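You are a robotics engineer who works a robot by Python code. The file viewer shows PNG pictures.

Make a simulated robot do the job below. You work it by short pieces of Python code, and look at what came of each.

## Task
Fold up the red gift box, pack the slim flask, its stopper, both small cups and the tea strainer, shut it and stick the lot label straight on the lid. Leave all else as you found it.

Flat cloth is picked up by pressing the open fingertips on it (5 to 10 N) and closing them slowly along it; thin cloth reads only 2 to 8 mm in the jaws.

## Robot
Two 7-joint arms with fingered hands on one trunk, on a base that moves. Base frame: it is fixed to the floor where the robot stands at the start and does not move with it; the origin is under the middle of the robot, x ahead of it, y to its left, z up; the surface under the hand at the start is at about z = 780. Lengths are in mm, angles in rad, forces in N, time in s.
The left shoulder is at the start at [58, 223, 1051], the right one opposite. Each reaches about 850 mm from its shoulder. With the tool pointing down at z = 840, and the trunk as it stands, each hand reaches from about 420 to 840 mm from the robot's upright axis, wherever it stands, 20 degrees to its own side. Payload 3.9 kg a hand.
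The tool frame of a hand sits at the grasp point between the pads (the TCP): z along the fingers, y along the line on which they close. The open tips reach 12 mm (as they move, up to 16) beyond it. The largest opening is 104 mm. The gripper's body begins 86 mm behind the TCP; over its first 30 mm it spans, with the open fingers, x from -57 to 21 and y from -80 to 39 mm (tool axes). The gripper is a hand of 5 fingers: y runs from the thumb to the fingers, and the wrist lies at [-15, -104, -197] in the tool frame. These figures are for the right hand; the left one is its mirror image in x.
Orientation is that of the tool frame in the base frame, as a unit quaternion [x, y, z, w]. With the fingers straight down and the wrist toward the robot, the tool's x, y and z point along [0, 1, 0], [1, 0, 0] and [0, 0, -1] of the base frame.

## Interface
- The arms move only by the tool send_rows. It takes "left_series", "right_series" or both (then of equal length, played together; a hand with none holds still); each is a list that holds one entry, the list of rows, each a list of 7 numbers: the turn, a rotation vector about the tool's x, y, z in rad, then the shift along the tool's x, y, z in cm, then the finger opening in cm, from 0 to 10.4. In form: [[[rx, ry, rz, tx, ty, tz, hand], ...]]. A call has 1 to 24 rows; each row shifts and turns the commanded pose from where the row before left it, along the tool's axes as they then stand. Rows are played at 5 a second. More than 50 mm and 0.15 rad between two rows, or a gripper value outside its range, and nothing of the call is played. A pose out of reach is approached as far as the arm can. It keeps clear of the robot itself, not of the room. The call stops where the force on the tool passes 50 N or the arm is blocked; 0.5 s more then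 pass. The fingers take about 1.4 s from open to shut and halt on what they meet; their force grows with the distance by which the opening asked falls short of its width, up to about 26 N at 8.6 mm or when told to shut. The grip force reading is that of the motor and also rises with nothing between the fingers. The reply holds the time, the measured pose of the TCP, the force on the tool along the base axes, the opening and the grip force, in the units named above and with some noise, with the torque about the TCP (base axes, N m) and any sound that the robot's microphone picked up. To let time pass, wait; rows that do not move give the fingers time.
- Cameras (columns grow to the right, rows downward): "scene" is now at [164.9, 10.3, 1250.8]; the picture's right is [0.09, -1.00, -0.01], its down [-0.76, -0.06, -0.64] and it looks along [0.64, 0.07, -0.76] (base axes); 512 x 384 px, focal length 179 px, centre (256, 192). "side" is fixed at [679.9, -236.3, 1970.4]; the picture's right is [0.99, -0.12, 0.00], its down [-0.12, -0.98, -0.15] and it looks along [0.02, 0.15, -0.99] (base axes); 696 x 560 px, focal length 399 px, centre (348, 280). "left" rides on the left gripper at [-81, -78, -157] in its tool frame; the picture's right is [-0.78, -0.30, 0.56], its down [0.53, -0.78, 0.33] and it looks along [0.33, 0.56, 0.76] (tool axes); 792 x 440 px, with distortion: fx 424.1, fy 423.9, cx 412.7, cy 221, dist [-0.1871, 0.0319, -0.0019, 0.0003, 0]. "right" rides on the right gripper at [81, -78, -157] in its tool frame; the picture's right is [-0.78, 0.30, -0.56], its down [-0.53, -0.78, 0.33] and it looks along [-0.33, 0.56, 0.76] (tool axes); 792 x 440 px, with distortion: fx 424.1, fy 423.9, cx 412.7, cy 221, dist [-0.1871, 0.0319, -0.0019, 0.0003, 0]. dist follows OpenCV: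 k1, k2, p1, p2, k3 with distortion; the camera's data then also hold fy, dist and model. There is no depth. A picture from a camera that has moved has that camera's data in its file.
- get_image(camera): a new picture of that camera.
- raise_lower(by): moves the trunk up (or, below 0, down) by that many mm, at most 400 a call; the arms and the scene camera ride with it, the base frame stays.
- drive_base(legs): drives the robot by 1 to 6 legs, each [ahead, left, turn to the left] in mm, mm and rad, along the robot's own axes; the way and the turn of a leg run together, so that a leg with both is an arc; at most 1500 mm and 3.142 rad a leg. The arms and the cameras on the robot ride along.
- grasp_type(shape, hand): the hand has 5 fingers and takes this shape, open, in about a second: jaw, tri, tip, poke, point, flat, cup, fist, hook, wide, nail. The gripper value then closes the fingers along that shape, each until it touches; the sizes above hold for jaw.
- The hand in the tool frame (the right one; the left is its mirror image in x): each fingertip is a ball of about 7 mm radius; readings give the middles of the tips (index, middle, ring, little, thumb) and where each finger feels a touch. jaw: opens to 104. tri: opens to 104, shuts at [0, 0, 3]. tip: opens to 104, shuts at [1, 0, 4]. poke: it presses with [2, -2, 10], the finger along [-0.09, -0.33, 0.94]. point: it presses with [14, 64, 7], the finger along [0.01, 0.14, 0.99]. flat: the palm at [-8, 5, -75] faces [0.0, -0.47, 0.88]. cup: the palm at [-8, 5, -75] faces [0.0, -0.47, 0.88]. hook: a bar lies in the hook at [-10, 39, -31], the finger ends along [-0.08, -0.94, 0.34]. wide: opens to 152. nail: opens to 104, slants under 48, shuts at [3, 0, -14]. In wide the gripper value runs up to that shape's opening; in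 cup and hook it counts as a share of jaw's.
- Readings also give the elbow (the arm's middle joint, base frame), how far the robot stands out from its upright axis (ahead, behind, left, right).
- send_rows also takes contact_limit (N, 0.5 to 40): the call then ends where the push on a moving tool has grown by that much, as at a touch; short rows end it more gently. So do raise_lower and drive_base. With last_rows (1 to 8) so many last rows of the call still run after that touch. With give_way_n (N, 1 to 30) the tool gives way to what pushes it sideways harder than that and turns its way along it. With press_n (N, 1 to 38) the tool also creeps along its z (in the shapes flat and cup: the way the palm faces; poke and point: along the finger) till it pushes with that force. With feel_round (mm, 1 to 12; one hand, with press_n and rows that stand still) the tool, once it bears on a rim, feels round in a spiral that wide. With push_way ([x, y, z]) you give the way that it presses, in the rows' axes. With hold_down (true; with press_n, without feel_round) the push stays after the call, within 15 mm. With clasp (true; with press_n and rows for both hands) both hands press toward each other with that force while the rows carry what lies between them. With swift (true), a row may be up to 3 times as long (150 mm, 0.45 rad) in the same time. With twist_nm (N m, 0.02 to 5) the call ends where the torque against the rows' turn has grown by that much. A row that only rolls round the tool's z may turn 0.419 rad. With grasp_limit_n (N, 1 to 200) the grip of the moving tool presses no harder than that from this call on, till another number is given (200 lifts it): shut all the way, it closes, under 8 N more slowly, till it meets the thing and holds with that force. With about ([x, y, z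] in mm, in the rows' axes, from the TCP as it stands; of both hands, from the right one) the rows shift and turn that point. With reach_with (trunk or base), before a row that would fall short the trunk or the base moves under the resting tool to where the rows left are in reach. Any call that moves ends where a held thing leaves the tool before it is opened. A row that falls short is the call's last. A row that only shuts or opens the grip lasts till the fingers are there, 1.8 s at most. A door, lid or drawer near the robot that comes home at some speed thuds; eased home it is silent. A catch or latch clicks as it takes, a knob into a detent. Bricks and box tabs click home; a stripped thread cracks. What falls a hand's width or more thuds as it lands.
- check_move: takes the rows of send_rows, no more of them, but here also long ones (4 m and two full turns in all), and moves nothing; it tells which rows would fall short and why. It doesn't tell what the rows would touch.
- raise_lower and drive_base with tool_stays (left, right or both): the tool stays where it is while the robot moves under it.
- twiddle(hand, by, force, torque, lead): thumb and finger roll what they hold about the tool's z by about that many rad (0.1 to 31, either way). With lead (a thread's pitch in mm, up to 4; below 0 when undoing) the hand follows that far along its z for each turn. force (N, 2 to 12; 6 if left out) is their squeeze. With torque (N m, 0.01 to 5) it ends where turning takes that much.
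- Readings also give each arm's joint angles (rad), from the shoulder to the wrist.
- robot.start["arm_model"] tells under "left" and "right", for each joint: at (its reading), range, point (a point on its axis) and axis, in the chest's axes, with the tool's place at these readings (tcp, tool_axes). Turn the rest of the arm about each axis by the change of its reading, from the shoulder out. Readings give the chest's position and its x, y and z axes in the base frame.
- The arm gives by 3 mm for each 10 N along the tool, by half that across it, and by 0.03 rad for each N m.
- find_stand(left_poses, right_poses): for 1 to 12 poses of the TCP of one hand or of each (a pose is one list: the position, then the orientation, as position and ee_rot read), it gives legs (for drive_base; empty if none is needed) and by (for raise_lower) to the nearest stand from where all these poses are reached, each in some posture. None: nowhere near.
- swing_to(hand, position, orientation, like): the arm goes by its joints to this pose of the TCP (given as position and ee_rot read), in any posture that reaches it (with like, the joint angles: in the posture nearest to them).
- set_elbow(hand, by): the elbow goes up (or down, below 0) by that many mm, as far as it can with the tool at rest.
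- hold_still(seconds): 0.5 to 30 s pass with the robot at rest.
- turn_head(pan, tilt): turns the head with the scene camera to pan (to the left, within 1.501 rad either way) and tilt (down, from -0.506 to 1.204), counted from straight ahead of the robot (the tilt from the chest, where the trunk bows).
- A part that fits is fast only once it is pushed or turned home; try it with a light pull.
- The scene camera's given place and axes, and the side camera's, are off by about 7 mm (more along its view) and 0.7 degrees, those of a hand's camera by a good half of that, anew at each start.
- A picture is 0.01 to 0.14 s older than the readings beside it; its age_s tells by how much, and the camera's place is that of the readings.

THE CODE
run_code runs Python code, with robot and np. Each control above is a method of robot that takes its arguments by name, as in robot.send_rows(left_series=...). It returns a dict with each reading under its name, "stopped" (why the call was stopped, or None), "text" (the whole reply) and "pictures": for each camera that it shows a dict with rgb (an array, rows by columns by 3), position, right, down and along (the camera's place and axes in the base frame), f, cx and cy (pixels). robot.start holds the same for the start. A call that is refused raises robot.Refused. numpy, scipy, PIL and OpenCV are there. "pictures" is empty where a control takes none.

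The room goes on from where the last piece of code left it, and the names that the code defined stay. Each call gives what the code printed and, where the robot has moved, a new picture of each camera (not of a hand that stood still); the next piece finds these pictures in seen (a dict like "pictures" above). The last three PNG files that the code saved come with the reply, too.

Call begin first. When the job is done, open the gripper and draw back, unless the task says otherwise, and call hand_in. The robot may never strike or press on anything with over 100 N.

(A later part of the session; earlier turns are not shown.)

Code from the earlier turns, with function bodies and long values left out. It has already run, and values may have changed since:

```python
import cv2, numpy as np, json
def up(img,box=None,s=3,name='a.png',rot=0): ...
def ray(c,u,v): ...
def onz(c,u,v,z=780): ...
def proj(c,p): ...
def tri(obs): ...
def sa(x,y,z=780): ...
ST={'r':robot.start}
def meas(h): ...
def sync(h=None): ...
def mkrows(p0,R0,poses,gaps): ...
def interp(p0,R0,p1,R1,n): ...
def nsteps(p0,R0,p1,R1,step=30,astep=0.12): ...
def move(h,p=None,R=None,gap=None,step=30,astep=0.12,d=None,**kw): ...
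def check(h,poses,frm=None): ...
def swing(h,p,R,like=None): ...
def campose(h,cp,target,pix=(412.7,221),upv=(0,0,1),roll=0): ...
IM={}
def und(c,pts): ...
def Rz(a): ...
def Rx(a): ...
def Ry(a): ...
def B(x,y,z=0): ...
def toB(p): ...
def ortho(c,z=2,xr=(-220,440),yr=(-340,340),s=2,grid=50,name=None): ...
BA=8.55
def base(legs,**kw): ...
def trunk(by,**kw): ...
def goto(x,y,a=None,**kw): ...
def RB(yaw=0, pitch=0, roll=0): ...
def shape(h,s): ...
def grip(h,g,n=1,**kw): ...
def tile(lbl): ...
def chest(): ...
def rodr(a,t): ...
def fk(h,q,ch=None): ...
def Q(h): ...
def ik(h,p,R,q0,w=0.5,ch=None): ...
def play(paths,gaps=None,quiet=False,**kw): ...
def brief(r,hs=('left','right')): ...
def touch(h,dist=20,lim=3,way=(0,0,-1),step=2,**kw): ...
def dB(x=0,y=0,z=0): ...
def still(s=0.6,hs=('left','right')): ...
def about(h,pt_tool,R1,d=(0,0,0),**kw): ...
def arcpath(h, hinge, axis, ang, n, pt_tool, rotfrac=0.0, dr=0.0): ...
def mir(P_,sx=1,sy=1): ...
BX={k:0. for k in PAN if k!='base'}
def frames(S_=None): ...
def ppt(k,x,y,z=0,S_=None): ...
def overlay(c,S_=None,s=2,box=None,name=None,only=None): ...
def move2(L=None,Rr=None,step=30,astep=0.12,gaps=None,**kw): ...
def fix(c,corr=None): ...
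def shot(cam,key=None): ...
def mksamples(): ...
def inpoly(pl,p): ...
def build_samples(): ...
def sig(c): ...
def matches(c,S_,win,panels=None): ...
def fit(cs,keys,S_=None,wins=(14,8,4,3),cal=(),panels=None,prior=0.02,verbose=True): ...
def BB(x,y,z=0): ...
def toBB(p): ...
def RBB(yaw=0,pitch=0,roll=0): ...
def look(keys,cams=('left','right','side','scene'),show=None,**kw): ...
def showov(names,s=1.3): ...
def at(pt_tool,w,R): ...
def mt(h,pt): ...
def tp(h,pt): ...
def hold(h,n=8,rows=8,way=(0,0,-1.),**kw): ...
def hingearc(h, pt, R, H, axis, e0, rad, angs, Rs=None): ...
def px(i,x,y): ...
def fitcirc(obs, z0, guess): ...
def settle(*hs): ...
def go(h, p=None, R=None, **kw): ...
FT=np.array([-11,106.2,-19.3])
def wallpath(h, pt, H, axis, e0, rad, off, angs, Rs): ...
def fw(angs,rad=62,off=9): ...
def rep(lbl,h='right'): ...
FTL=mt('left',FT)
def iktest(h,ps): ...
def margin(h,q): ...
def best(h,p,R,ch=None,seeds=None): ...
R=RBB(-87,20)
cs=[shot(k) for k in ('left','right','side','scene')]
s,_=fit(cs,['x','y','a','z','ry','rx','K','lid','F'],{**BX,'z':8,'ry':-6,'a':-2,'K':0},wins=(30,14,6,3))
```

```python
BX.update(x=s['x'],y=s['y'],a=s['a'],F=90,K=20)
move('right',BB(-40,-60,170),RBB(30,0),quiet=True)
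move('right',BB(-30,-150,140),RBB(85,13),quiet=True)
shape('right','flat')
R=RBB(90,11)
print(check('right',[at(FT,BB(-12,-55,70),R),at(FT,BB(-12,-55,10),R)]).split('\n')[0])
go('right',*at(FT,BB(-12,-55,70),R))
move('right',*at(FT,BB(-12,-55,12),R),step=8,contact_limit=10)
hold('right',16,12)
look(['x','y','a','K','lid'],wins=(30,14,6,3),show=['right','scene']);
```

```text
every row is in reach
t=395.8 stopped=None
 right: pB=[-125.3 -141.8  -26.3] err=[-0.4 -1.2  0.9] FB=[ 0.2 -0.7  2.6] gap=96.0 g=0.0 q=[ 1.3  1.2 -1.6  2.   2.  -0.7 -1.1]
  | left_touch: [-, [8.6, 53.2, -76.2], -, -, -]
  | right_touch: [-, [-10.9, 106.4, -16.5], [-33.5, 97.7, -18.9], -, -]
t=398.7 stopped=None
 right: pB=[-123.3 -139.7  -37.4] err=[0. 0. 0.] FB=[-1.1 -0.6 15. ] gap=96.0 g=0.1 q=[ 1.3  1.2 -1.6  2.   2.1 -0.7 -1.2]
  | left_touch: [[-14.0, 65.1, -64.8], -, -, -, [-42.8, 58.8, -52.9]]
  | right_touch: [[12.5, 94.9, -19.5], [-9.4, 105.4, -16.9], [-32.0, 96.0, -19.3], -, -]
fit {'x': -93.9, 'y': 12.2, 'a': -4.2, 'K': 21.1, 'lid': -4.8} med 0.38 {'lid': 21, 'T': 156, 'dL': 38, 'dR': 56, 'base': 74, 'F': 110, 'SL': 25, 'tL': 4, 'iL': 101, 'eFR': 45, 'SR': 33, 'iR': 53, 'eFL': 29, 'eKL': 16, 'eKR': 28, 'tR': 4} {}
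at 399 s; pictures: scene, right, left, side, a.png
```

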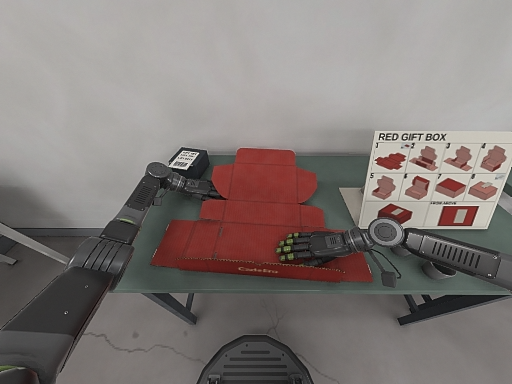

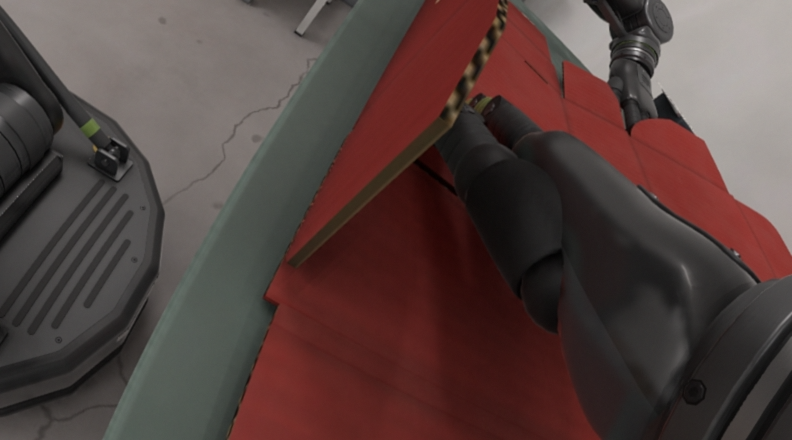

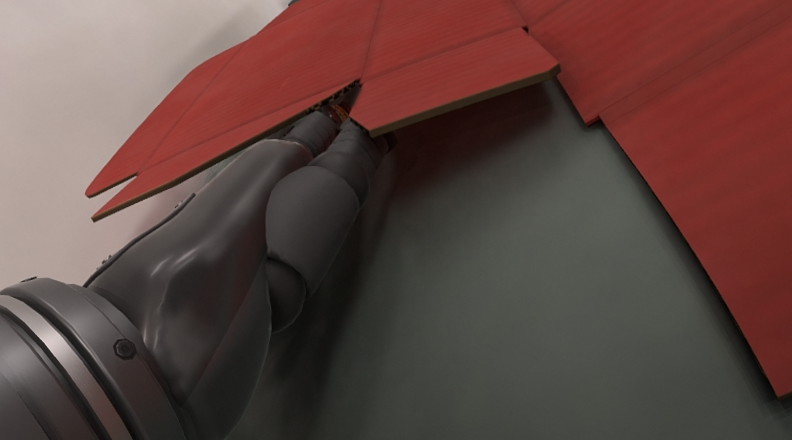

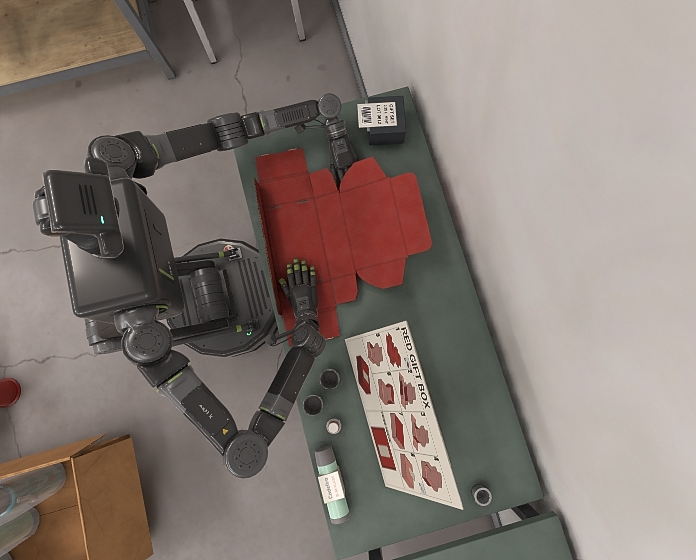

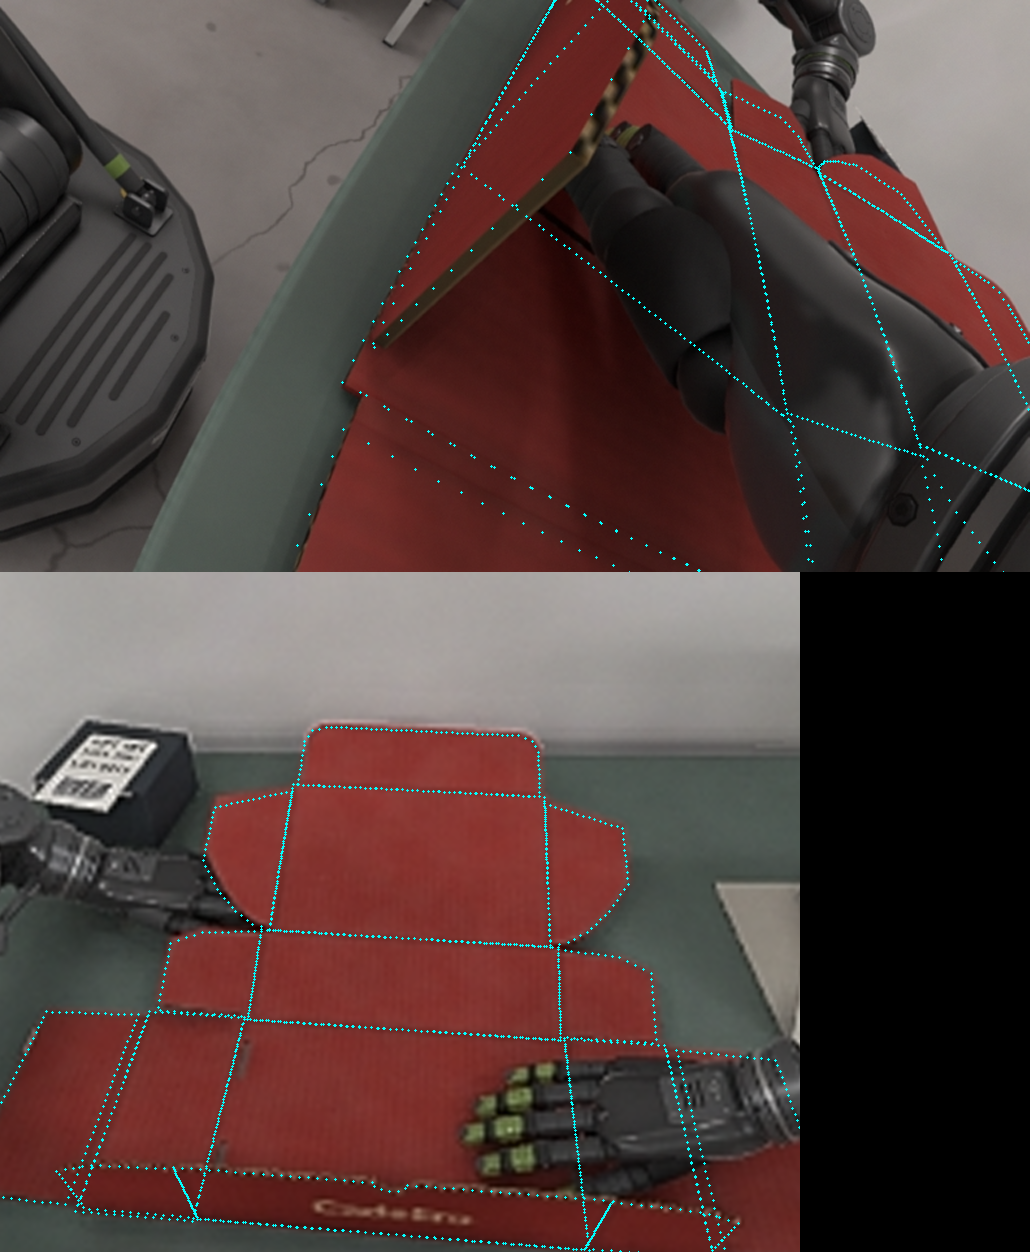

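```python
THL=np.array([-41,56,-47.])
sync('left');print(tp('left',THL))
def kw_(angs,ys=108,rad=68,off=10):
    out=[]
    for a,y in zip(angs,np.broadcast_to(ys,len(angs))):
        out+=wallpath('left',THL,(81.5,y,1.6),(0,-1,0),(1,0,0),rad,off,[a],[RBB(-86-min(4,max(0,a-30)*.1),20)])
    return out
def rep(lbl,h='right'):
    r=robot.hold_still(seconds=1.0);ST['r']=r
    print(lbl,'R',(Rz(BA).T@r['right_contact_force']).round(1),'L',(Rz(BA).T@r['left_contact_force']).round(1),r.get(h+'_touch'))
print(check('left',kw_([35,60,90,130])).split('\n')[0])
play({'left':kw_([30,34,39,45],[135,126,117,110])},quiet=True);rep(45,'left')
play({'left':kw_([52,60,68,75])},quiet=True);rep(75,'left')
look(['x','y','a','K','lid'],S_={**BX,'K':72,'lid':-3},wins=(30,14,6,3),show=['right','scene']);
```

```text
[147.6 153.1  18.8]
every row is in reach
45 R [-3.1  1.5 14.2] L [ 2.5  2.  -2.7] [None, None, None, None, [-49.0, 54.9, -51.1]]
75 R [-3.5  3.  17.2] L [ 2.6 -0.9 -2.3] [None, None, None, None, [-46.9, 55.7, -52.5]]
fit {'x': -100.8, 'y': 13.7, 'a': -1.0, 'K': 65.2, 'lid': -1.7} med 0.3 {'K': 2, 'lid': 7, 'eKR': 31, 'iR': 61, 'base': 76, 'F': 102, 'eKL': 40, 'SL': 24, 'tL': 7, 'iL': 98, 'dL': 46, 'eFR': 34, 'SR': 27, 'tR': 5, 'T': 93, 'eFL': 28, 'dR': 48} {}
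at 403 s; pictures: scene, right, left, side, a.png
```

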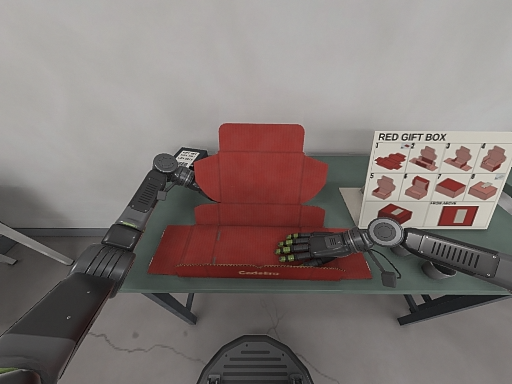

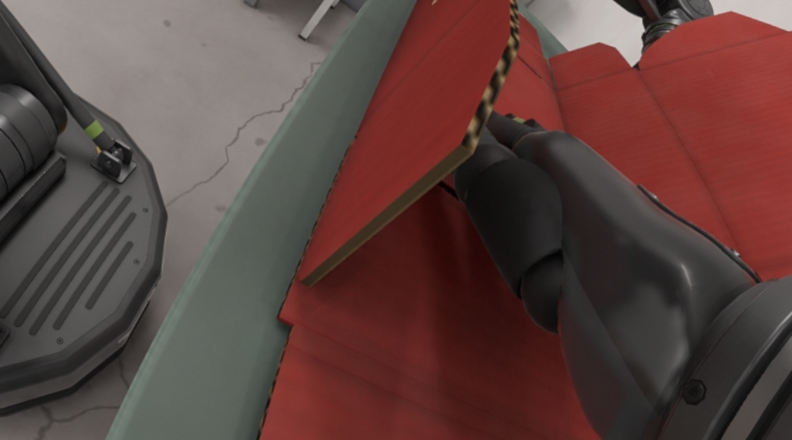

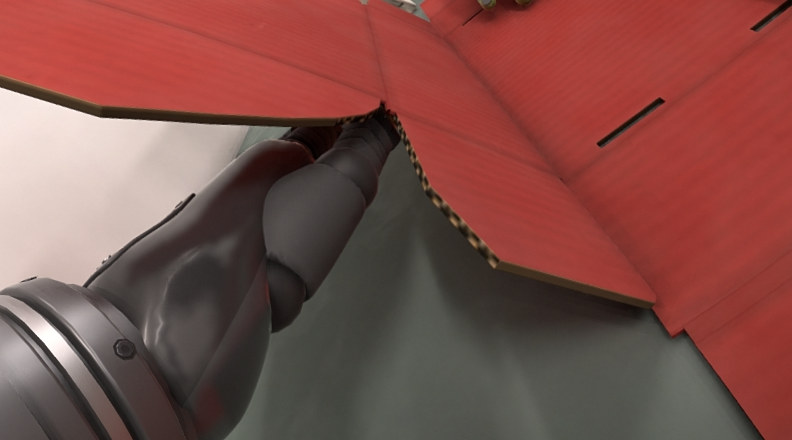

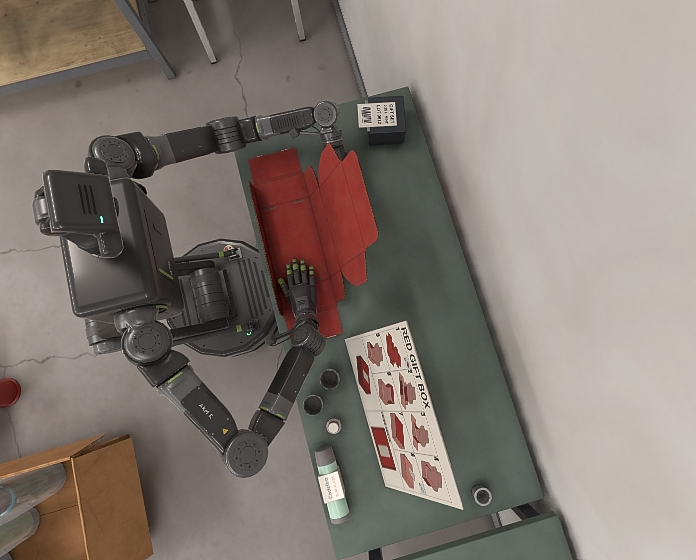

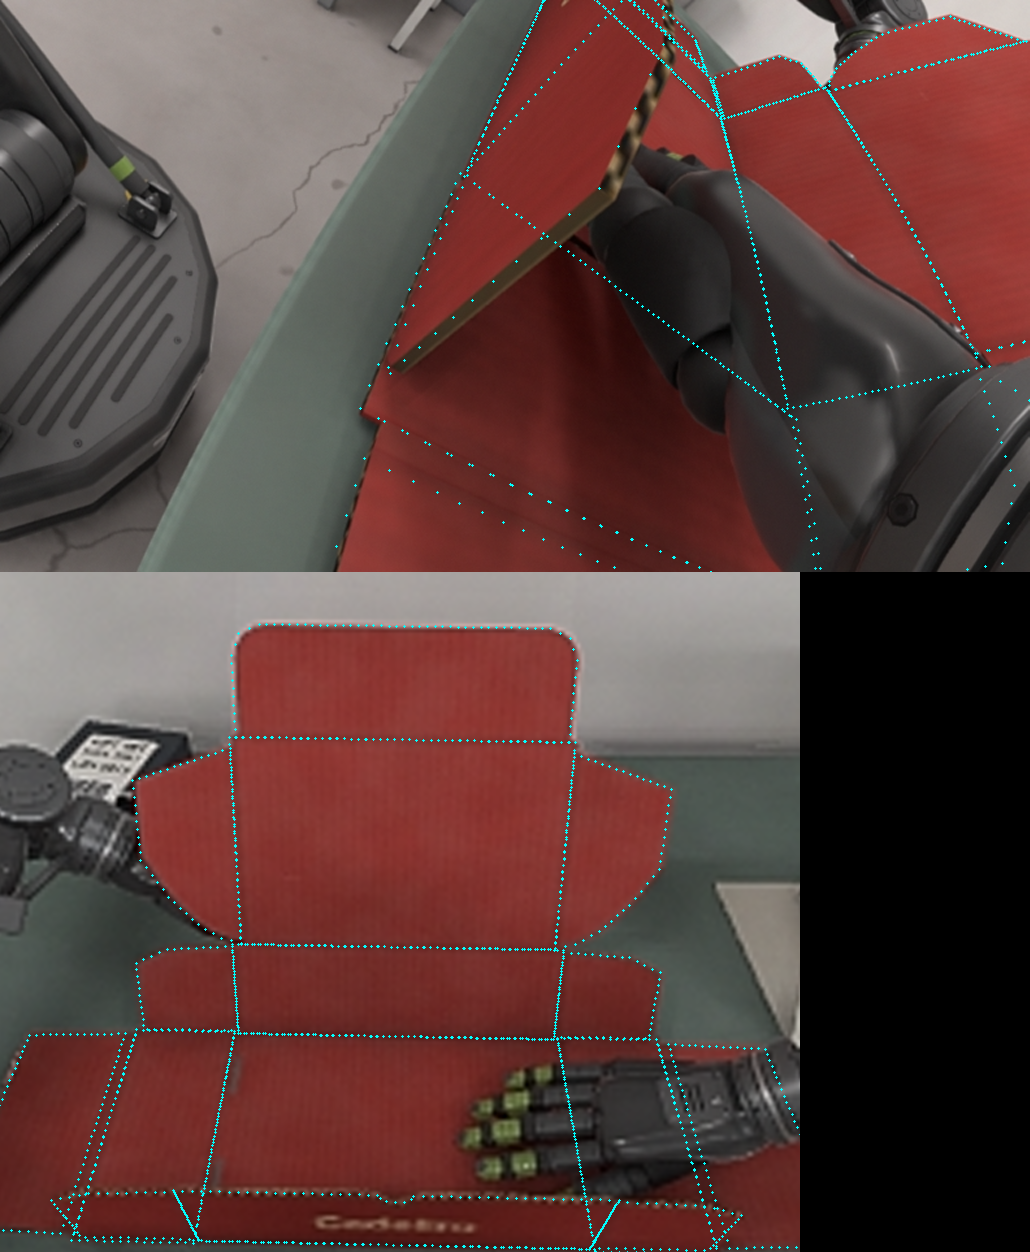

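```python
hold('right',25,10)
for seg in ([74,82,90],[97,104,110]):
    play({'left':kw_(seg,ys=104)},quiet=True);rep(seg[-1],'left')
    look(['x','y','a','K','lid'],S_={**BX,'K':seg[-1]-5},wins=(24,12,6,3))
```

```text
t=406.0 stopped=None
 right: pB=[-125.1 -136.9  -41.3] err=[0. 0. 0.] FB=[-3.3  1.  24.1] gap=0.0 g=0.1 q=[ 1.2  1.2 -1.5  2.   2.1 -0.7 -1.2]
  | left_touch: [-, -, -, -, [-42.0, 58.2, -51.1]]
  | right_touch: [[12.0, 95.9, -20.6], [-11.1, 105.8, -17.3], [-33.1, 97.1, -19.8], -, -]
90 R [-3.6  0.8 25.8] L [ 2.6 -1.2 -0.7] [None, None, None, None, [-39.5, 59.2, -51.5]]
fit {'x': -101.4, 'y': 13.7, 'a': -0.9, 'K': 82.7, 'lid': -2.1} med 0.34 {'iL': 83, 'eKR': 30, 'iR': 66, 'base': 68, 'F': 84, 'K': 1, 'eKL': 30, 'SL': 20, 'tL': 4, 'dL': 20, 'eFR': 37, 'SR': 29, 'tR': 5, 'dR': 42, 'T': 50, 'eFL': 27} {}
110 R [-3.3  1.9 26.2] L [2.8 0.6 0.1] [None, None, None, None, [-37.8, 56.1, -44.2]]
fit {'x': -101.4, 'y': 14.1, 'a': -0.9, 'K': 101.2, 'lid': -1.1} med 0.32 {'eKR': 28, 'iR': 57, 'base': 88, 'F': 81, 'K': 22, 'lid': 1, 'eKL': 26, 'SL': 21, 'tL': 2, 'iL': 77, 'dL': 20, 'eFR': 36, 'SR': 37, 'tR': 4, 'dR': 27, 'T': 37, 'eFL': 26} {}
at 410 s; pictures: scene, right, left, side
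```

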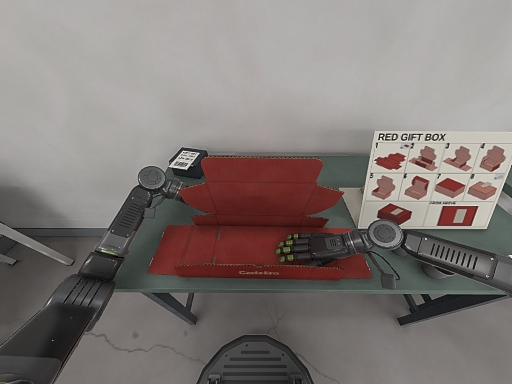

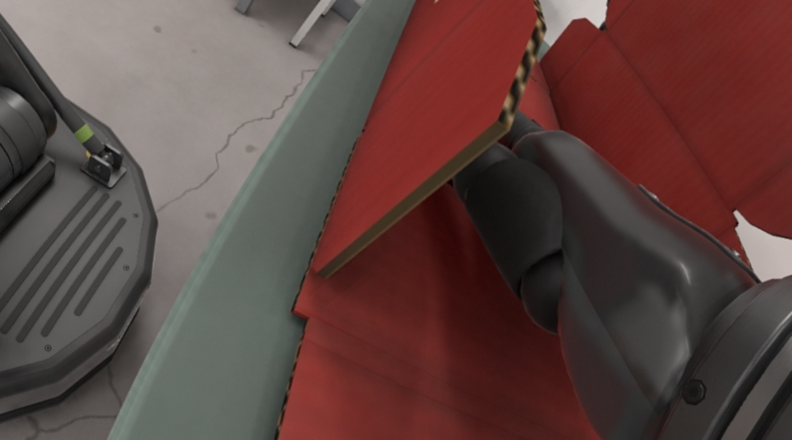

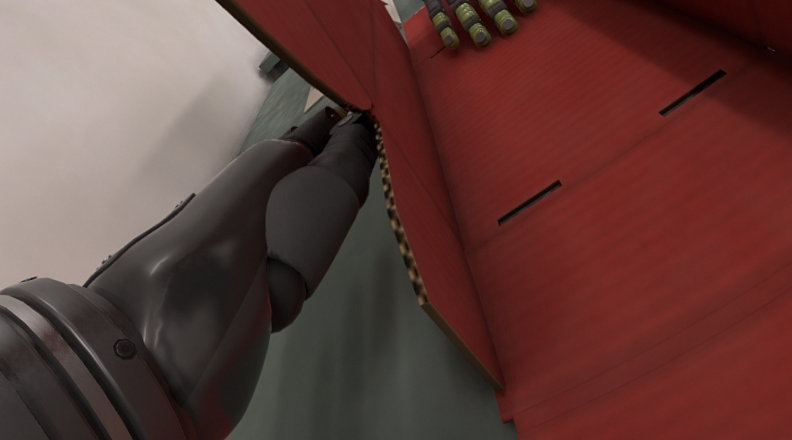

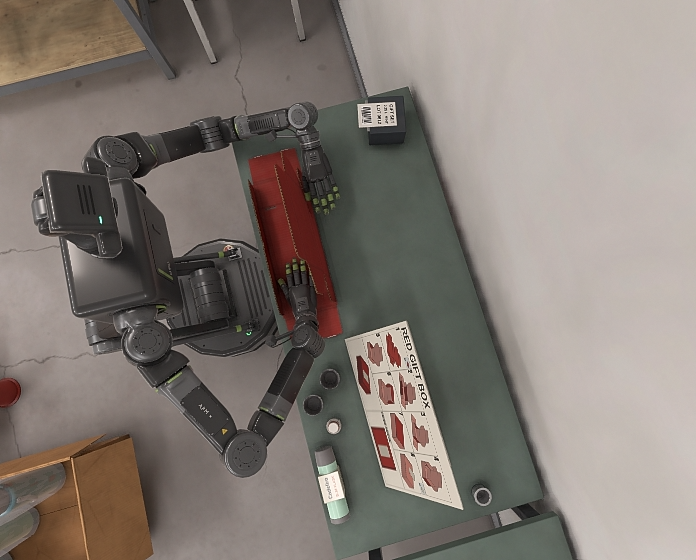

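```python
play({'left':kw_([117,124,131],ys=104)},quiet=True);rep(131,'left');print(ST['r'].get('right_touch'))
look(['x','y','a','K','lid'],S_={**BX,'K':122},wins=(24,12,6,3))
up(IM['right']['rgb'],None,1,'b.png')
play({'left':kw_([122,112,102,92,82,74],ys=104)},quiet=True);rep(74,'left')
look(['x','y','a','K','lid'],S_={**BX,'K':86},wins=(24,12,6,3),show=['left']);
```

```text
131 R [-3.2  0.9 26.9] L [ 2.8 -0.6  2.1] [None, None, None, None, [-40.1, 58.0, -40.5]]
[[11.7, 95.0, -19.7], [-10.8, 105.7, -17.5], [-31.5, 95.3, -18.9], None, None]
fit {'x': -101.3, 'y': 14.5, 'a': -0.9, 'K': 119.7, 'lid': 5.4} med 0.33 {'K': 68, 'SL': 17, 'eKR': 20, 'SR': 45, 'base': 120, 'F': 65, 'eKL': 23, 'tL': 3, 'dL': 15, 'eFR': 34, 'iR': 56, 'dR': 17, 'lid': 21, 'T': 53, 'iL': 71, 'tR': 4, 'eFL': 14} {}
74 R [-3.8  0.7 25.7] L [0.3 0.6 0.4] None
fit {'x': -101.7, 'y': 13.8, 'a': -0.9, 'K': 81.2, 'lid': -1.8} med 0.36 {'base': 75, 'F': 95, 'K': 1, 'eKL': 33, 'SL': 22, 'tL': 4, 'iL': 83, 'dL': 28, 'eFR': 37, 'eKR': 28, 'SR': 30, 'tR': 5, 'iR': 54, 'dR': 44, 'T': 53, 'eFL': 31, 'lid': 1} {}
at 416 s; pictures: scene, right, left, side, b.png, a.png
```

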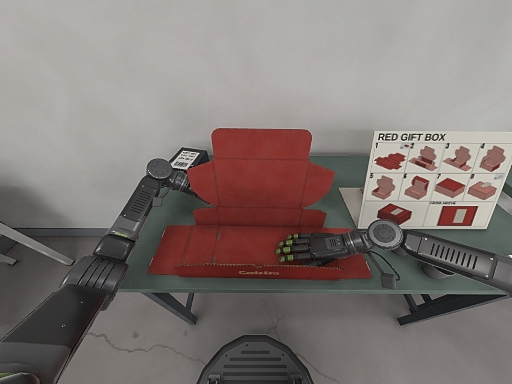

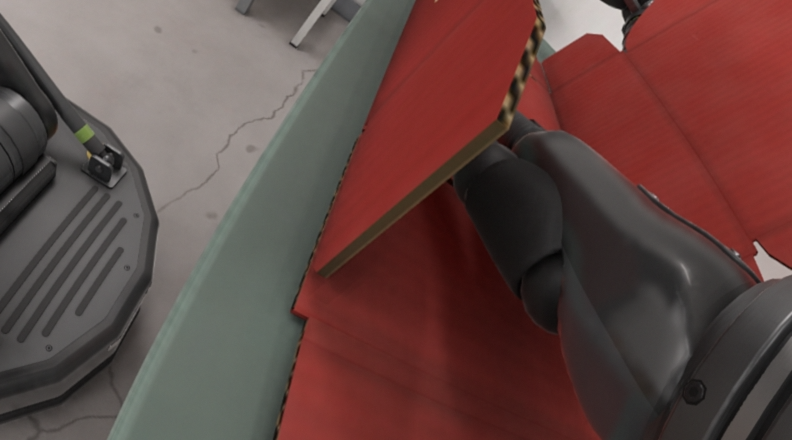

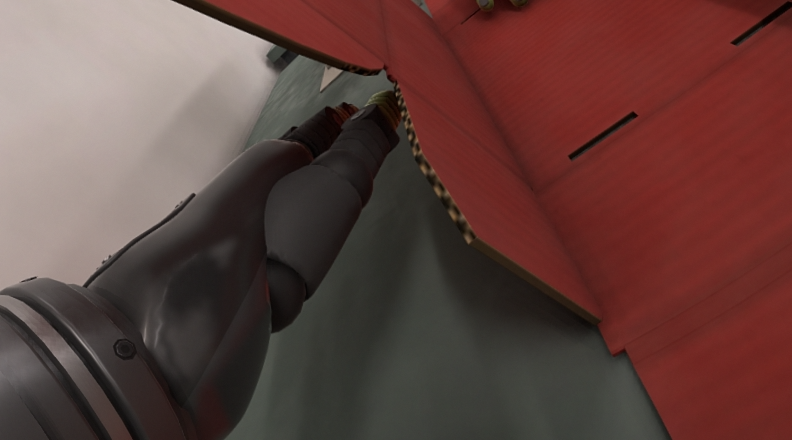

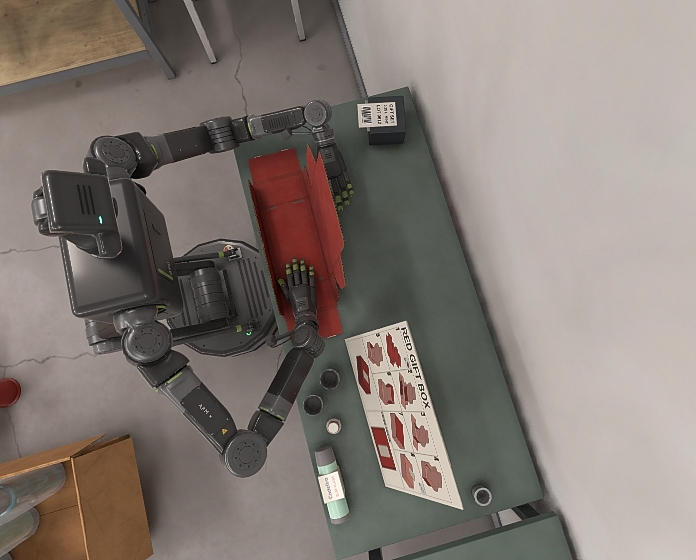

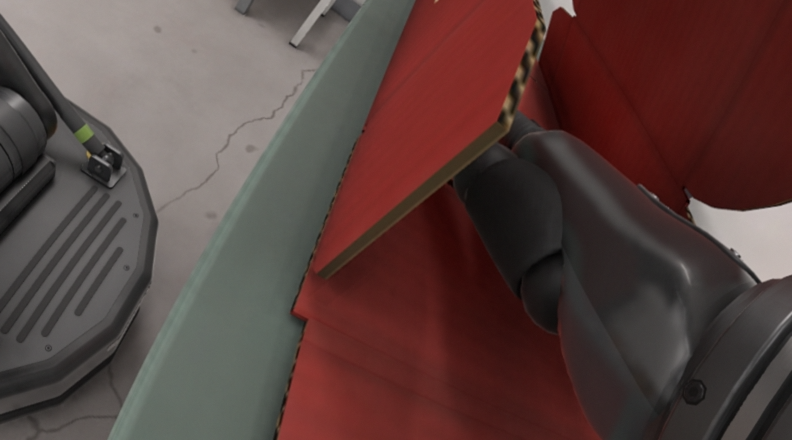

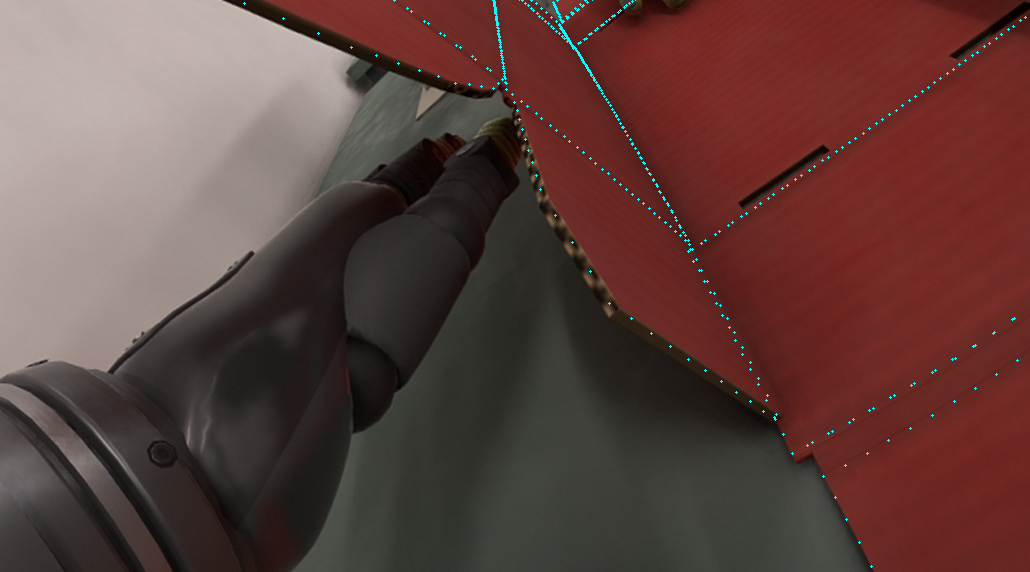

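```python
play({'left':kw_([84,94,104,114,122,129,135,139],ys=104)},quiet=True);rep(139,'left');print(ST['r'].get('right_touch'))
look(['x','y','a','K','lid'],S_={**BX,'K':127,'lid':6},wins=(24,12,6,3))
play({'left':kw_([130,120,110,100,90,80,74],ys=104)},quiet=True);rep(74,'left')
look(['x','y','a','K','lid'],S_={**BX,'K':89,'lid':0},wins=(24,12,6,3));
```

```text
139 R [-3.3  2.1 24.6] L [ 5.1 -1.3  3.7] [None, None, None, None, [-47.2, 59.3, -40.1]]
[[11.7, 95.1, -19.4], [-11.5, 106.1, -16.8], [-31.9, 96.4, -19.2], None, None]
fit {'x': -101.7, 'y': 13.9, 'a': -0.9, 'K': 126.3, 'lid': 14.1} med 0.34 {'base': 114, 'K': 89, 'lid': 39, 'SL': 17, 'dL': 11, 'eKR': 33, 'SR': 59, 'F': 48, 'eKL': 11, 'eFR': 36, 'tR': 5, 'iR': 55, 'T': 28, 'iL': 63, 'dR': 6, 'eFL': 14, 'tL': 2} {}
74 R [-4.   2.  25.8] L [ 0.   1.4 -0.9] None
fit {'x': -101.5, 'y': 14.4, 'a': -0.9, 'K': 96.2, 'lid': -10.0} med 0.34 {'K': 12, 'lid': 11, 'iR': 58, 'base': 75, 'F': 81, 'eKL': 38, 'SL': 24, 'tL': 4, 'iL': 83, 'dL': 20, 'eFR': 36, 'eKR': 28, 'SR': 37, 'tR': 4, 'T': 12, 'eFL': 24, 'dR': 8} {}
at 422 s; pictures: scene, right, side
```

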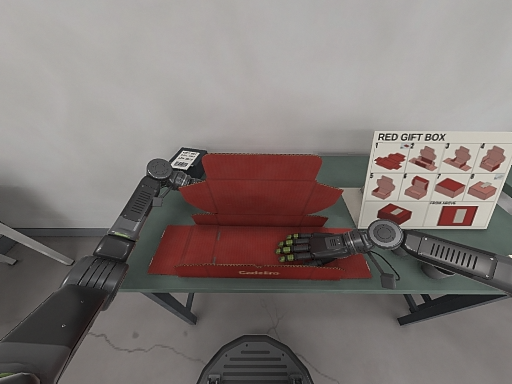

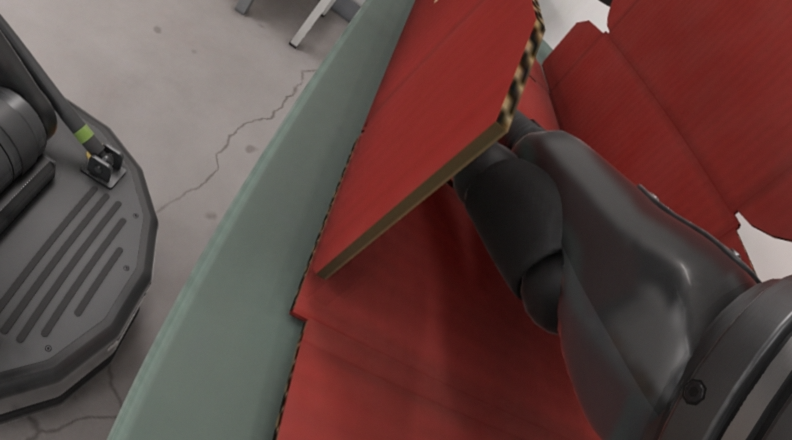

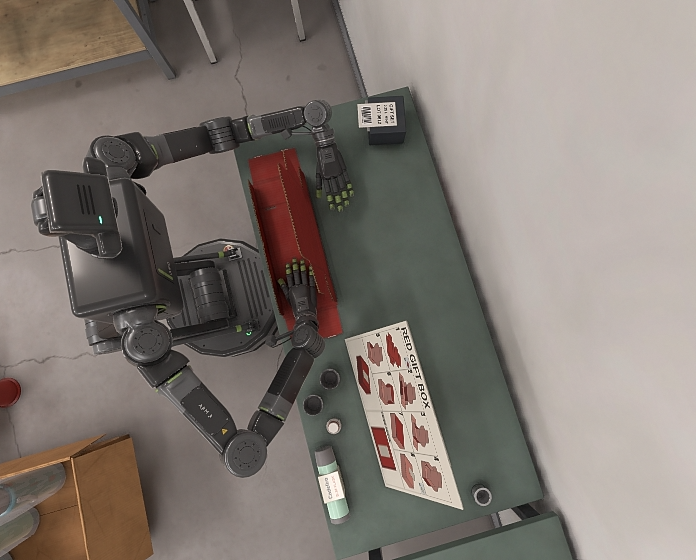

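```python
look(['x','y','a','K','lid'],S_={**BX,'K':96,'lid':3},wins=(12,6,3),show=['left','scene','side']);
```

```text
fit {'x': -101.4, 'y': 13.9, 'a': -0.9, 'K': 97.9, 'lid': 1.3} med 0.33 {'base': 73, 'F': 75, 'K': 9, 'lid': 2, 'eKL': 37, 'SL': 23, 'tL': 5, 'iL': 84, 'dL': 20, 'eFR': 35, 'eKR': 24, 'SR': 38, 'tR': 4, 'iR': 56, 'dR': 24, 'eFL': 23, 'T': 43} {}
at 422 s; pictures: none, as the robot has not moved
```

```python
move('left',d=dB(10,150,20),quiet=True)
R=RBB(-55,8)
move('left',*at(FTL,BB(60,270,130),RBB(-80,12)),quiet=True)
move('left',*at(FTL,BB(10,230,130),RBB(-60,8)),quiet=True)
go('left',*at(FTL,BB(20,90,90),R))
def kb(angs): return wallpath('left',FTL,(81.5,85,1.6),(0,-1,0),(1,0,0),64,-10,angs,[R]*len(angs))
play({'left':kb([115,105,97,90,82,74,67,61,58])},quiet=True);rep(58,'left')
look(['K','lid'],S_={**BX,'K':60,'lid':-3},wins=(24,12,6,3))
play({'left':kb([66,74,82,90,98,106,115])},quiet=True);rep(115,'left')
look(['x','y','a','K','lid'],S_={**BX,'K':92,'lid':0},wins=(24,12,6,3),show=['scene']);
```

```text
58 R [-2.4  1.1 25.4] L [0.  0.2 1.6] [None, None, [37.3, 103.8, -22.8], None, None]
fit {'K': 54.1, 'lid': -1.2} med 0.34 {'base': 84, 'F': 103, 'lid': 10, 'T': 107, 'eFL': 30, 'eKL': 23, 'SL': 25, 'iL': 43, 'dL': 83, 'tL': 3, 'eFR': 41, 'SR': 31, 'tR': 5, 'iR': 56, 'eKR': 29, 'dR': 49} {}
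115 R [-2.8 -0.1 25.7] L [-0.6 -0.4 -0.3] None
fit {'x': -101.2, 'y': 14.0, 'a': -0.9, 'K': 56.8, 'lid': 49.9} med 0.3 {'F': 103, 'eFL': 25, 'SL': 23, 'iL': 47, 'dL': 14, 'base': 77, 'K': 2, 'lid': 6, 'eKL': 39, 'eFR': 39, 'SR': 32, 'tR': 5, 'iR': 57, 'T': 14, 'eKR': 29, 'dR': 1, 'tL': 1} {}
at 437 s; pictures: scene, left, side, a.png
```

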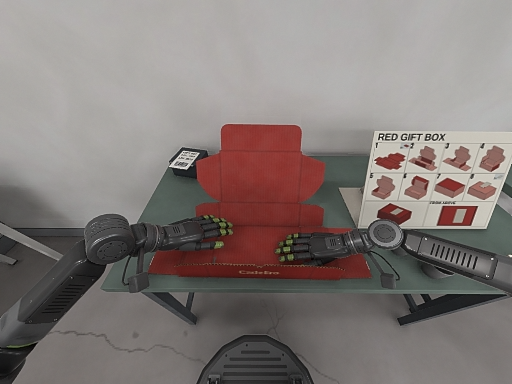

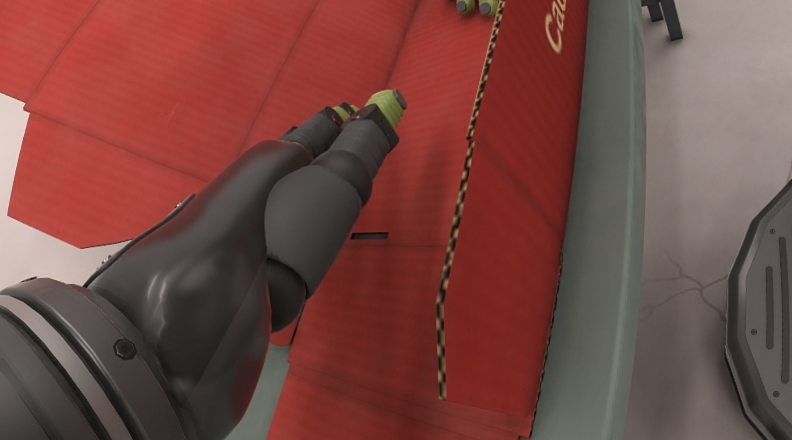

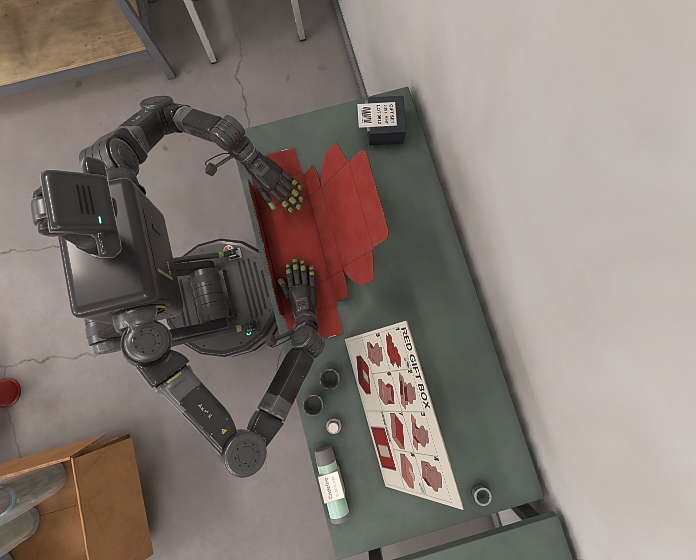

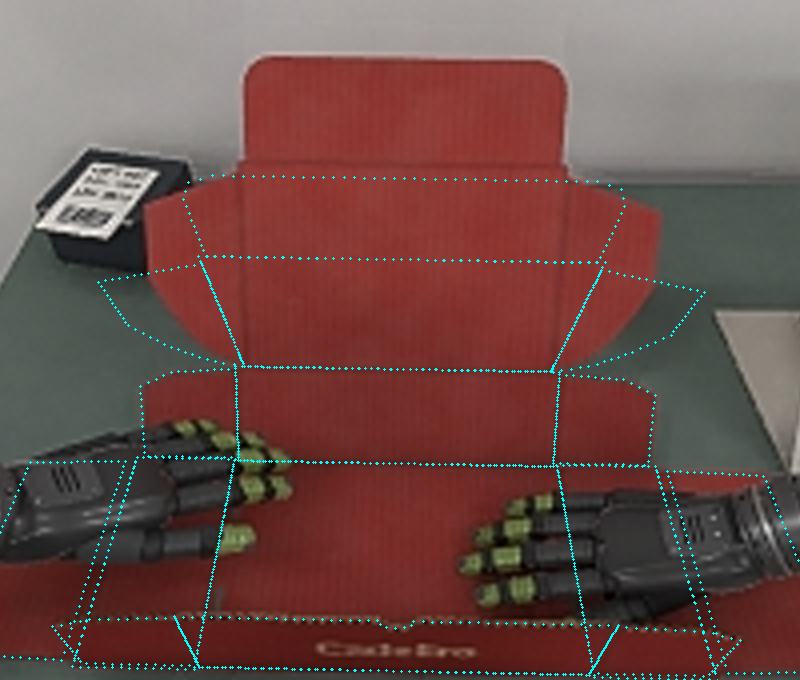

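```python
BX.update(K=57,lid=-1)
move('left',*at(FTL,BB(10,230,130),RBB(-60,8)),quiet=True)
move('left',*at(FTL,BB(70,290,125),RBB(-80,14)),quiet=True)
p,R=kw_([38],ys=104)[0]
move('left',p+dB(0,200,40),R,quiet=True)
go('left',p+dB(0,175,0),R)
move('left',p,R,step=15,contact_limit=4)
def kbend(a):
    play({'left':kw_([x for x in (50,60,70,80,90,100,110,118,124) if x<a-2 and x>BX['K']-18]+[a,a],ys=104)},quiet=True);rep(a,'left')
    play({'left':kw_([a-4,120,112,104,96,88,80,72,70],ys=104)},quiet=True);robot.hold_still(seconds=1)
    fitK()
def fitK(Ks=(70,80,88,96,104)):
    cs=[shot(k) for k in ('left','right','side','scene')];bst=None
    for K0 in Ks:
        s,_=fit(cs,['K','lid'],{**BX,'K':K0,'lid':0},wins=(12,5),verbose=False,panels=['K','lid','T','dL','dR','eKL','eKR'])
        n=sum(len(v) for c in cs for v in matches(c,s,1.5,['K','lid','T','dL','dR','eKL','eKR']).values())
        if bst is None or n>bst[0]: bst=(n,s)
    s,_=fit(cs,['x','y','a','K','lid'],bst[1],wins=(5,3));BX.update(s)
    for c in cs: IM[c['name']]=c
kbend(131)
```

```text
t=452.0 stopped=None
 left: pB=[ 82.6 155.5 -27.6] err=[1.5 1.5 0.1] FB=[ 0.5  0.7 -0.3] gap=0.0 g=0.0 q=[ 1.   0.4 -0.5  1.   1.6 -1.5 -1.4]
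  | right_touch: [[11.5, 94.9, -19.9], [-9.9, 105.7, -16.2], [-32.3, 96.4, -18.5], -, -]
131 R [-3.   1.8 25.9] L [ 2.4 -0.9  1.6] [None, None, None, None, [-50.0, 57.5, -39.6]]
fit {'x': -101.3, 'y': 13.7, 'a': -0.9, 'K': 88.8, 'lid': 0.9} med 0.29 {'base': 70, 'F': 90, 'K': 2, 'lid': 10, 'eKL': 37, 'SL': 23, 'tL': 5, 'iL': 83, 'dL': 30, 'eFR': 36, 'eKR': 24, 'SR': 30, 'tR': 5, 'iR': 55, 'T': 55, 'eFL': 26, 'dR': 26} {}
at 459 s; pictures: scene, right, left, side
```

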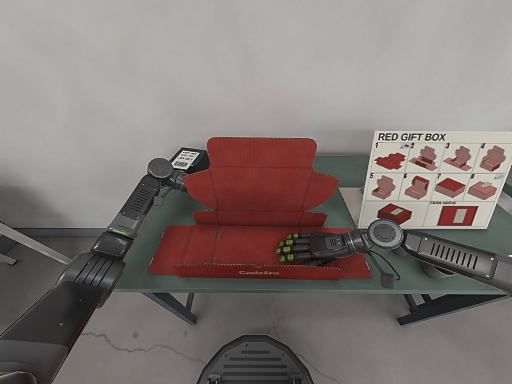

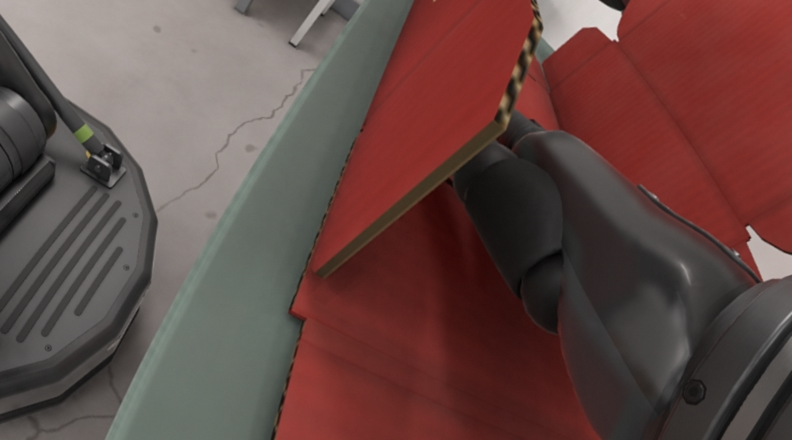

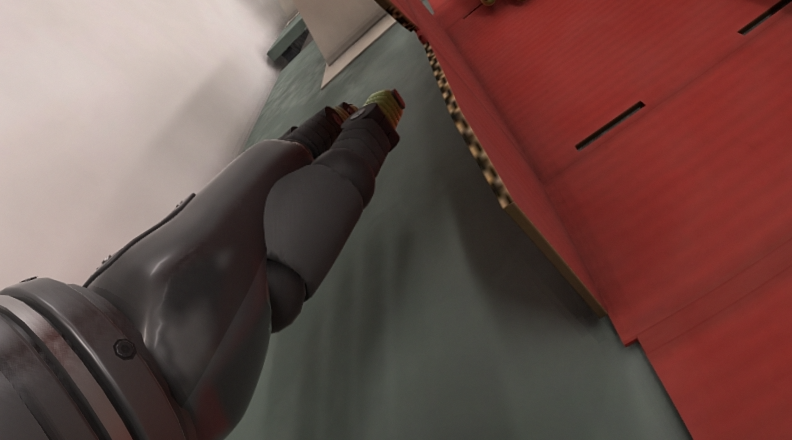

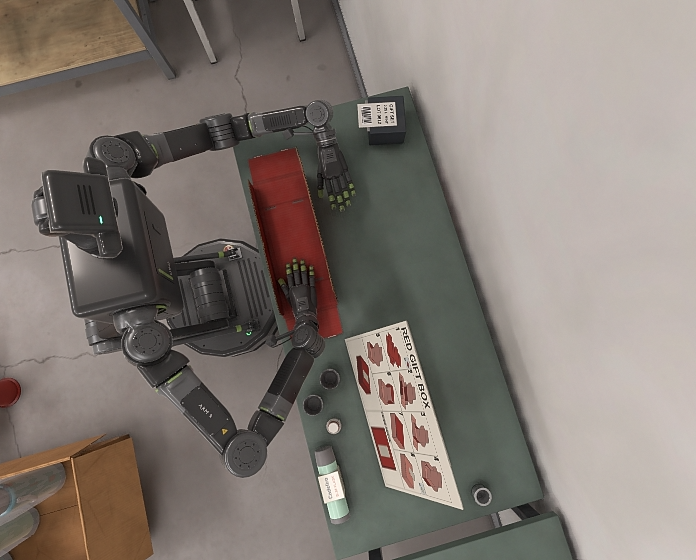

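```python
move('left',d=dB(10,170,20),quiet=True)
move('left',*at(FTL,BB(40,290,130),RBB(-75,15)),quiet=True)
shape('left','point')
PT=np.array([13.1,59.3,2.7]);PTL=mt('left',PT)
def earpath(h,sx,angs,yaws,rad=58,off=9,z=26,pitch=28):
    sy=1 if h=='left' else -1;out=[]
    for a,yw in zip(angs,np.broadcast_to(yaws,len(angs))):
        t=np.radians(a);e=np.array([-sx*np.sin(t),sy*np.cos(t)]);n=np.array([sx*np.cos(t),sy*np.sin(t)])
        w=np.array([sx*81.5,sy*129.5])+e*rad+n*off
        out.append(at(mt(h,PT),BB(*w,z),RBB(-sy*yw,pitch)))
    return out
angs=[-12,0,12,24,36,48,60,72,84,96,106,116,124,124]
ps=earpath('left',-1,angs,np.interp(angs,[0,124],[60,72]))
print(check('left',[(ps[0][0]+[0,0,100],ps[0][1])]+ps).split('\n')[0])
go('left',ps[0][0]+[0,0,100],ps[0][1]);go('left',*ps[0],step=15)
play({'left':ps[1:]},quiet=True);rep(124,'left')
IM['l1']=shot('left')
play({'left':earpath('left',-1,[114,104,94,84,74],70)},quiet=True)
move('left',d=dB(0,25,60),quiet=True)
cs=[shot(k) for k in ('left','right','side','scene')]
for c in cs: IM[c['name']]=c
BX['eFL']=90;showov(['left','scene'])
```

```text
every row is in reach
124 R [-1.3  1.8 25.6] L [ 0.9 -0.3  0.5] [[-18.7, 68.0, 5.4], None, None, None, None]
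at 476 s; pictures: scene, right, left, side, a.png
```

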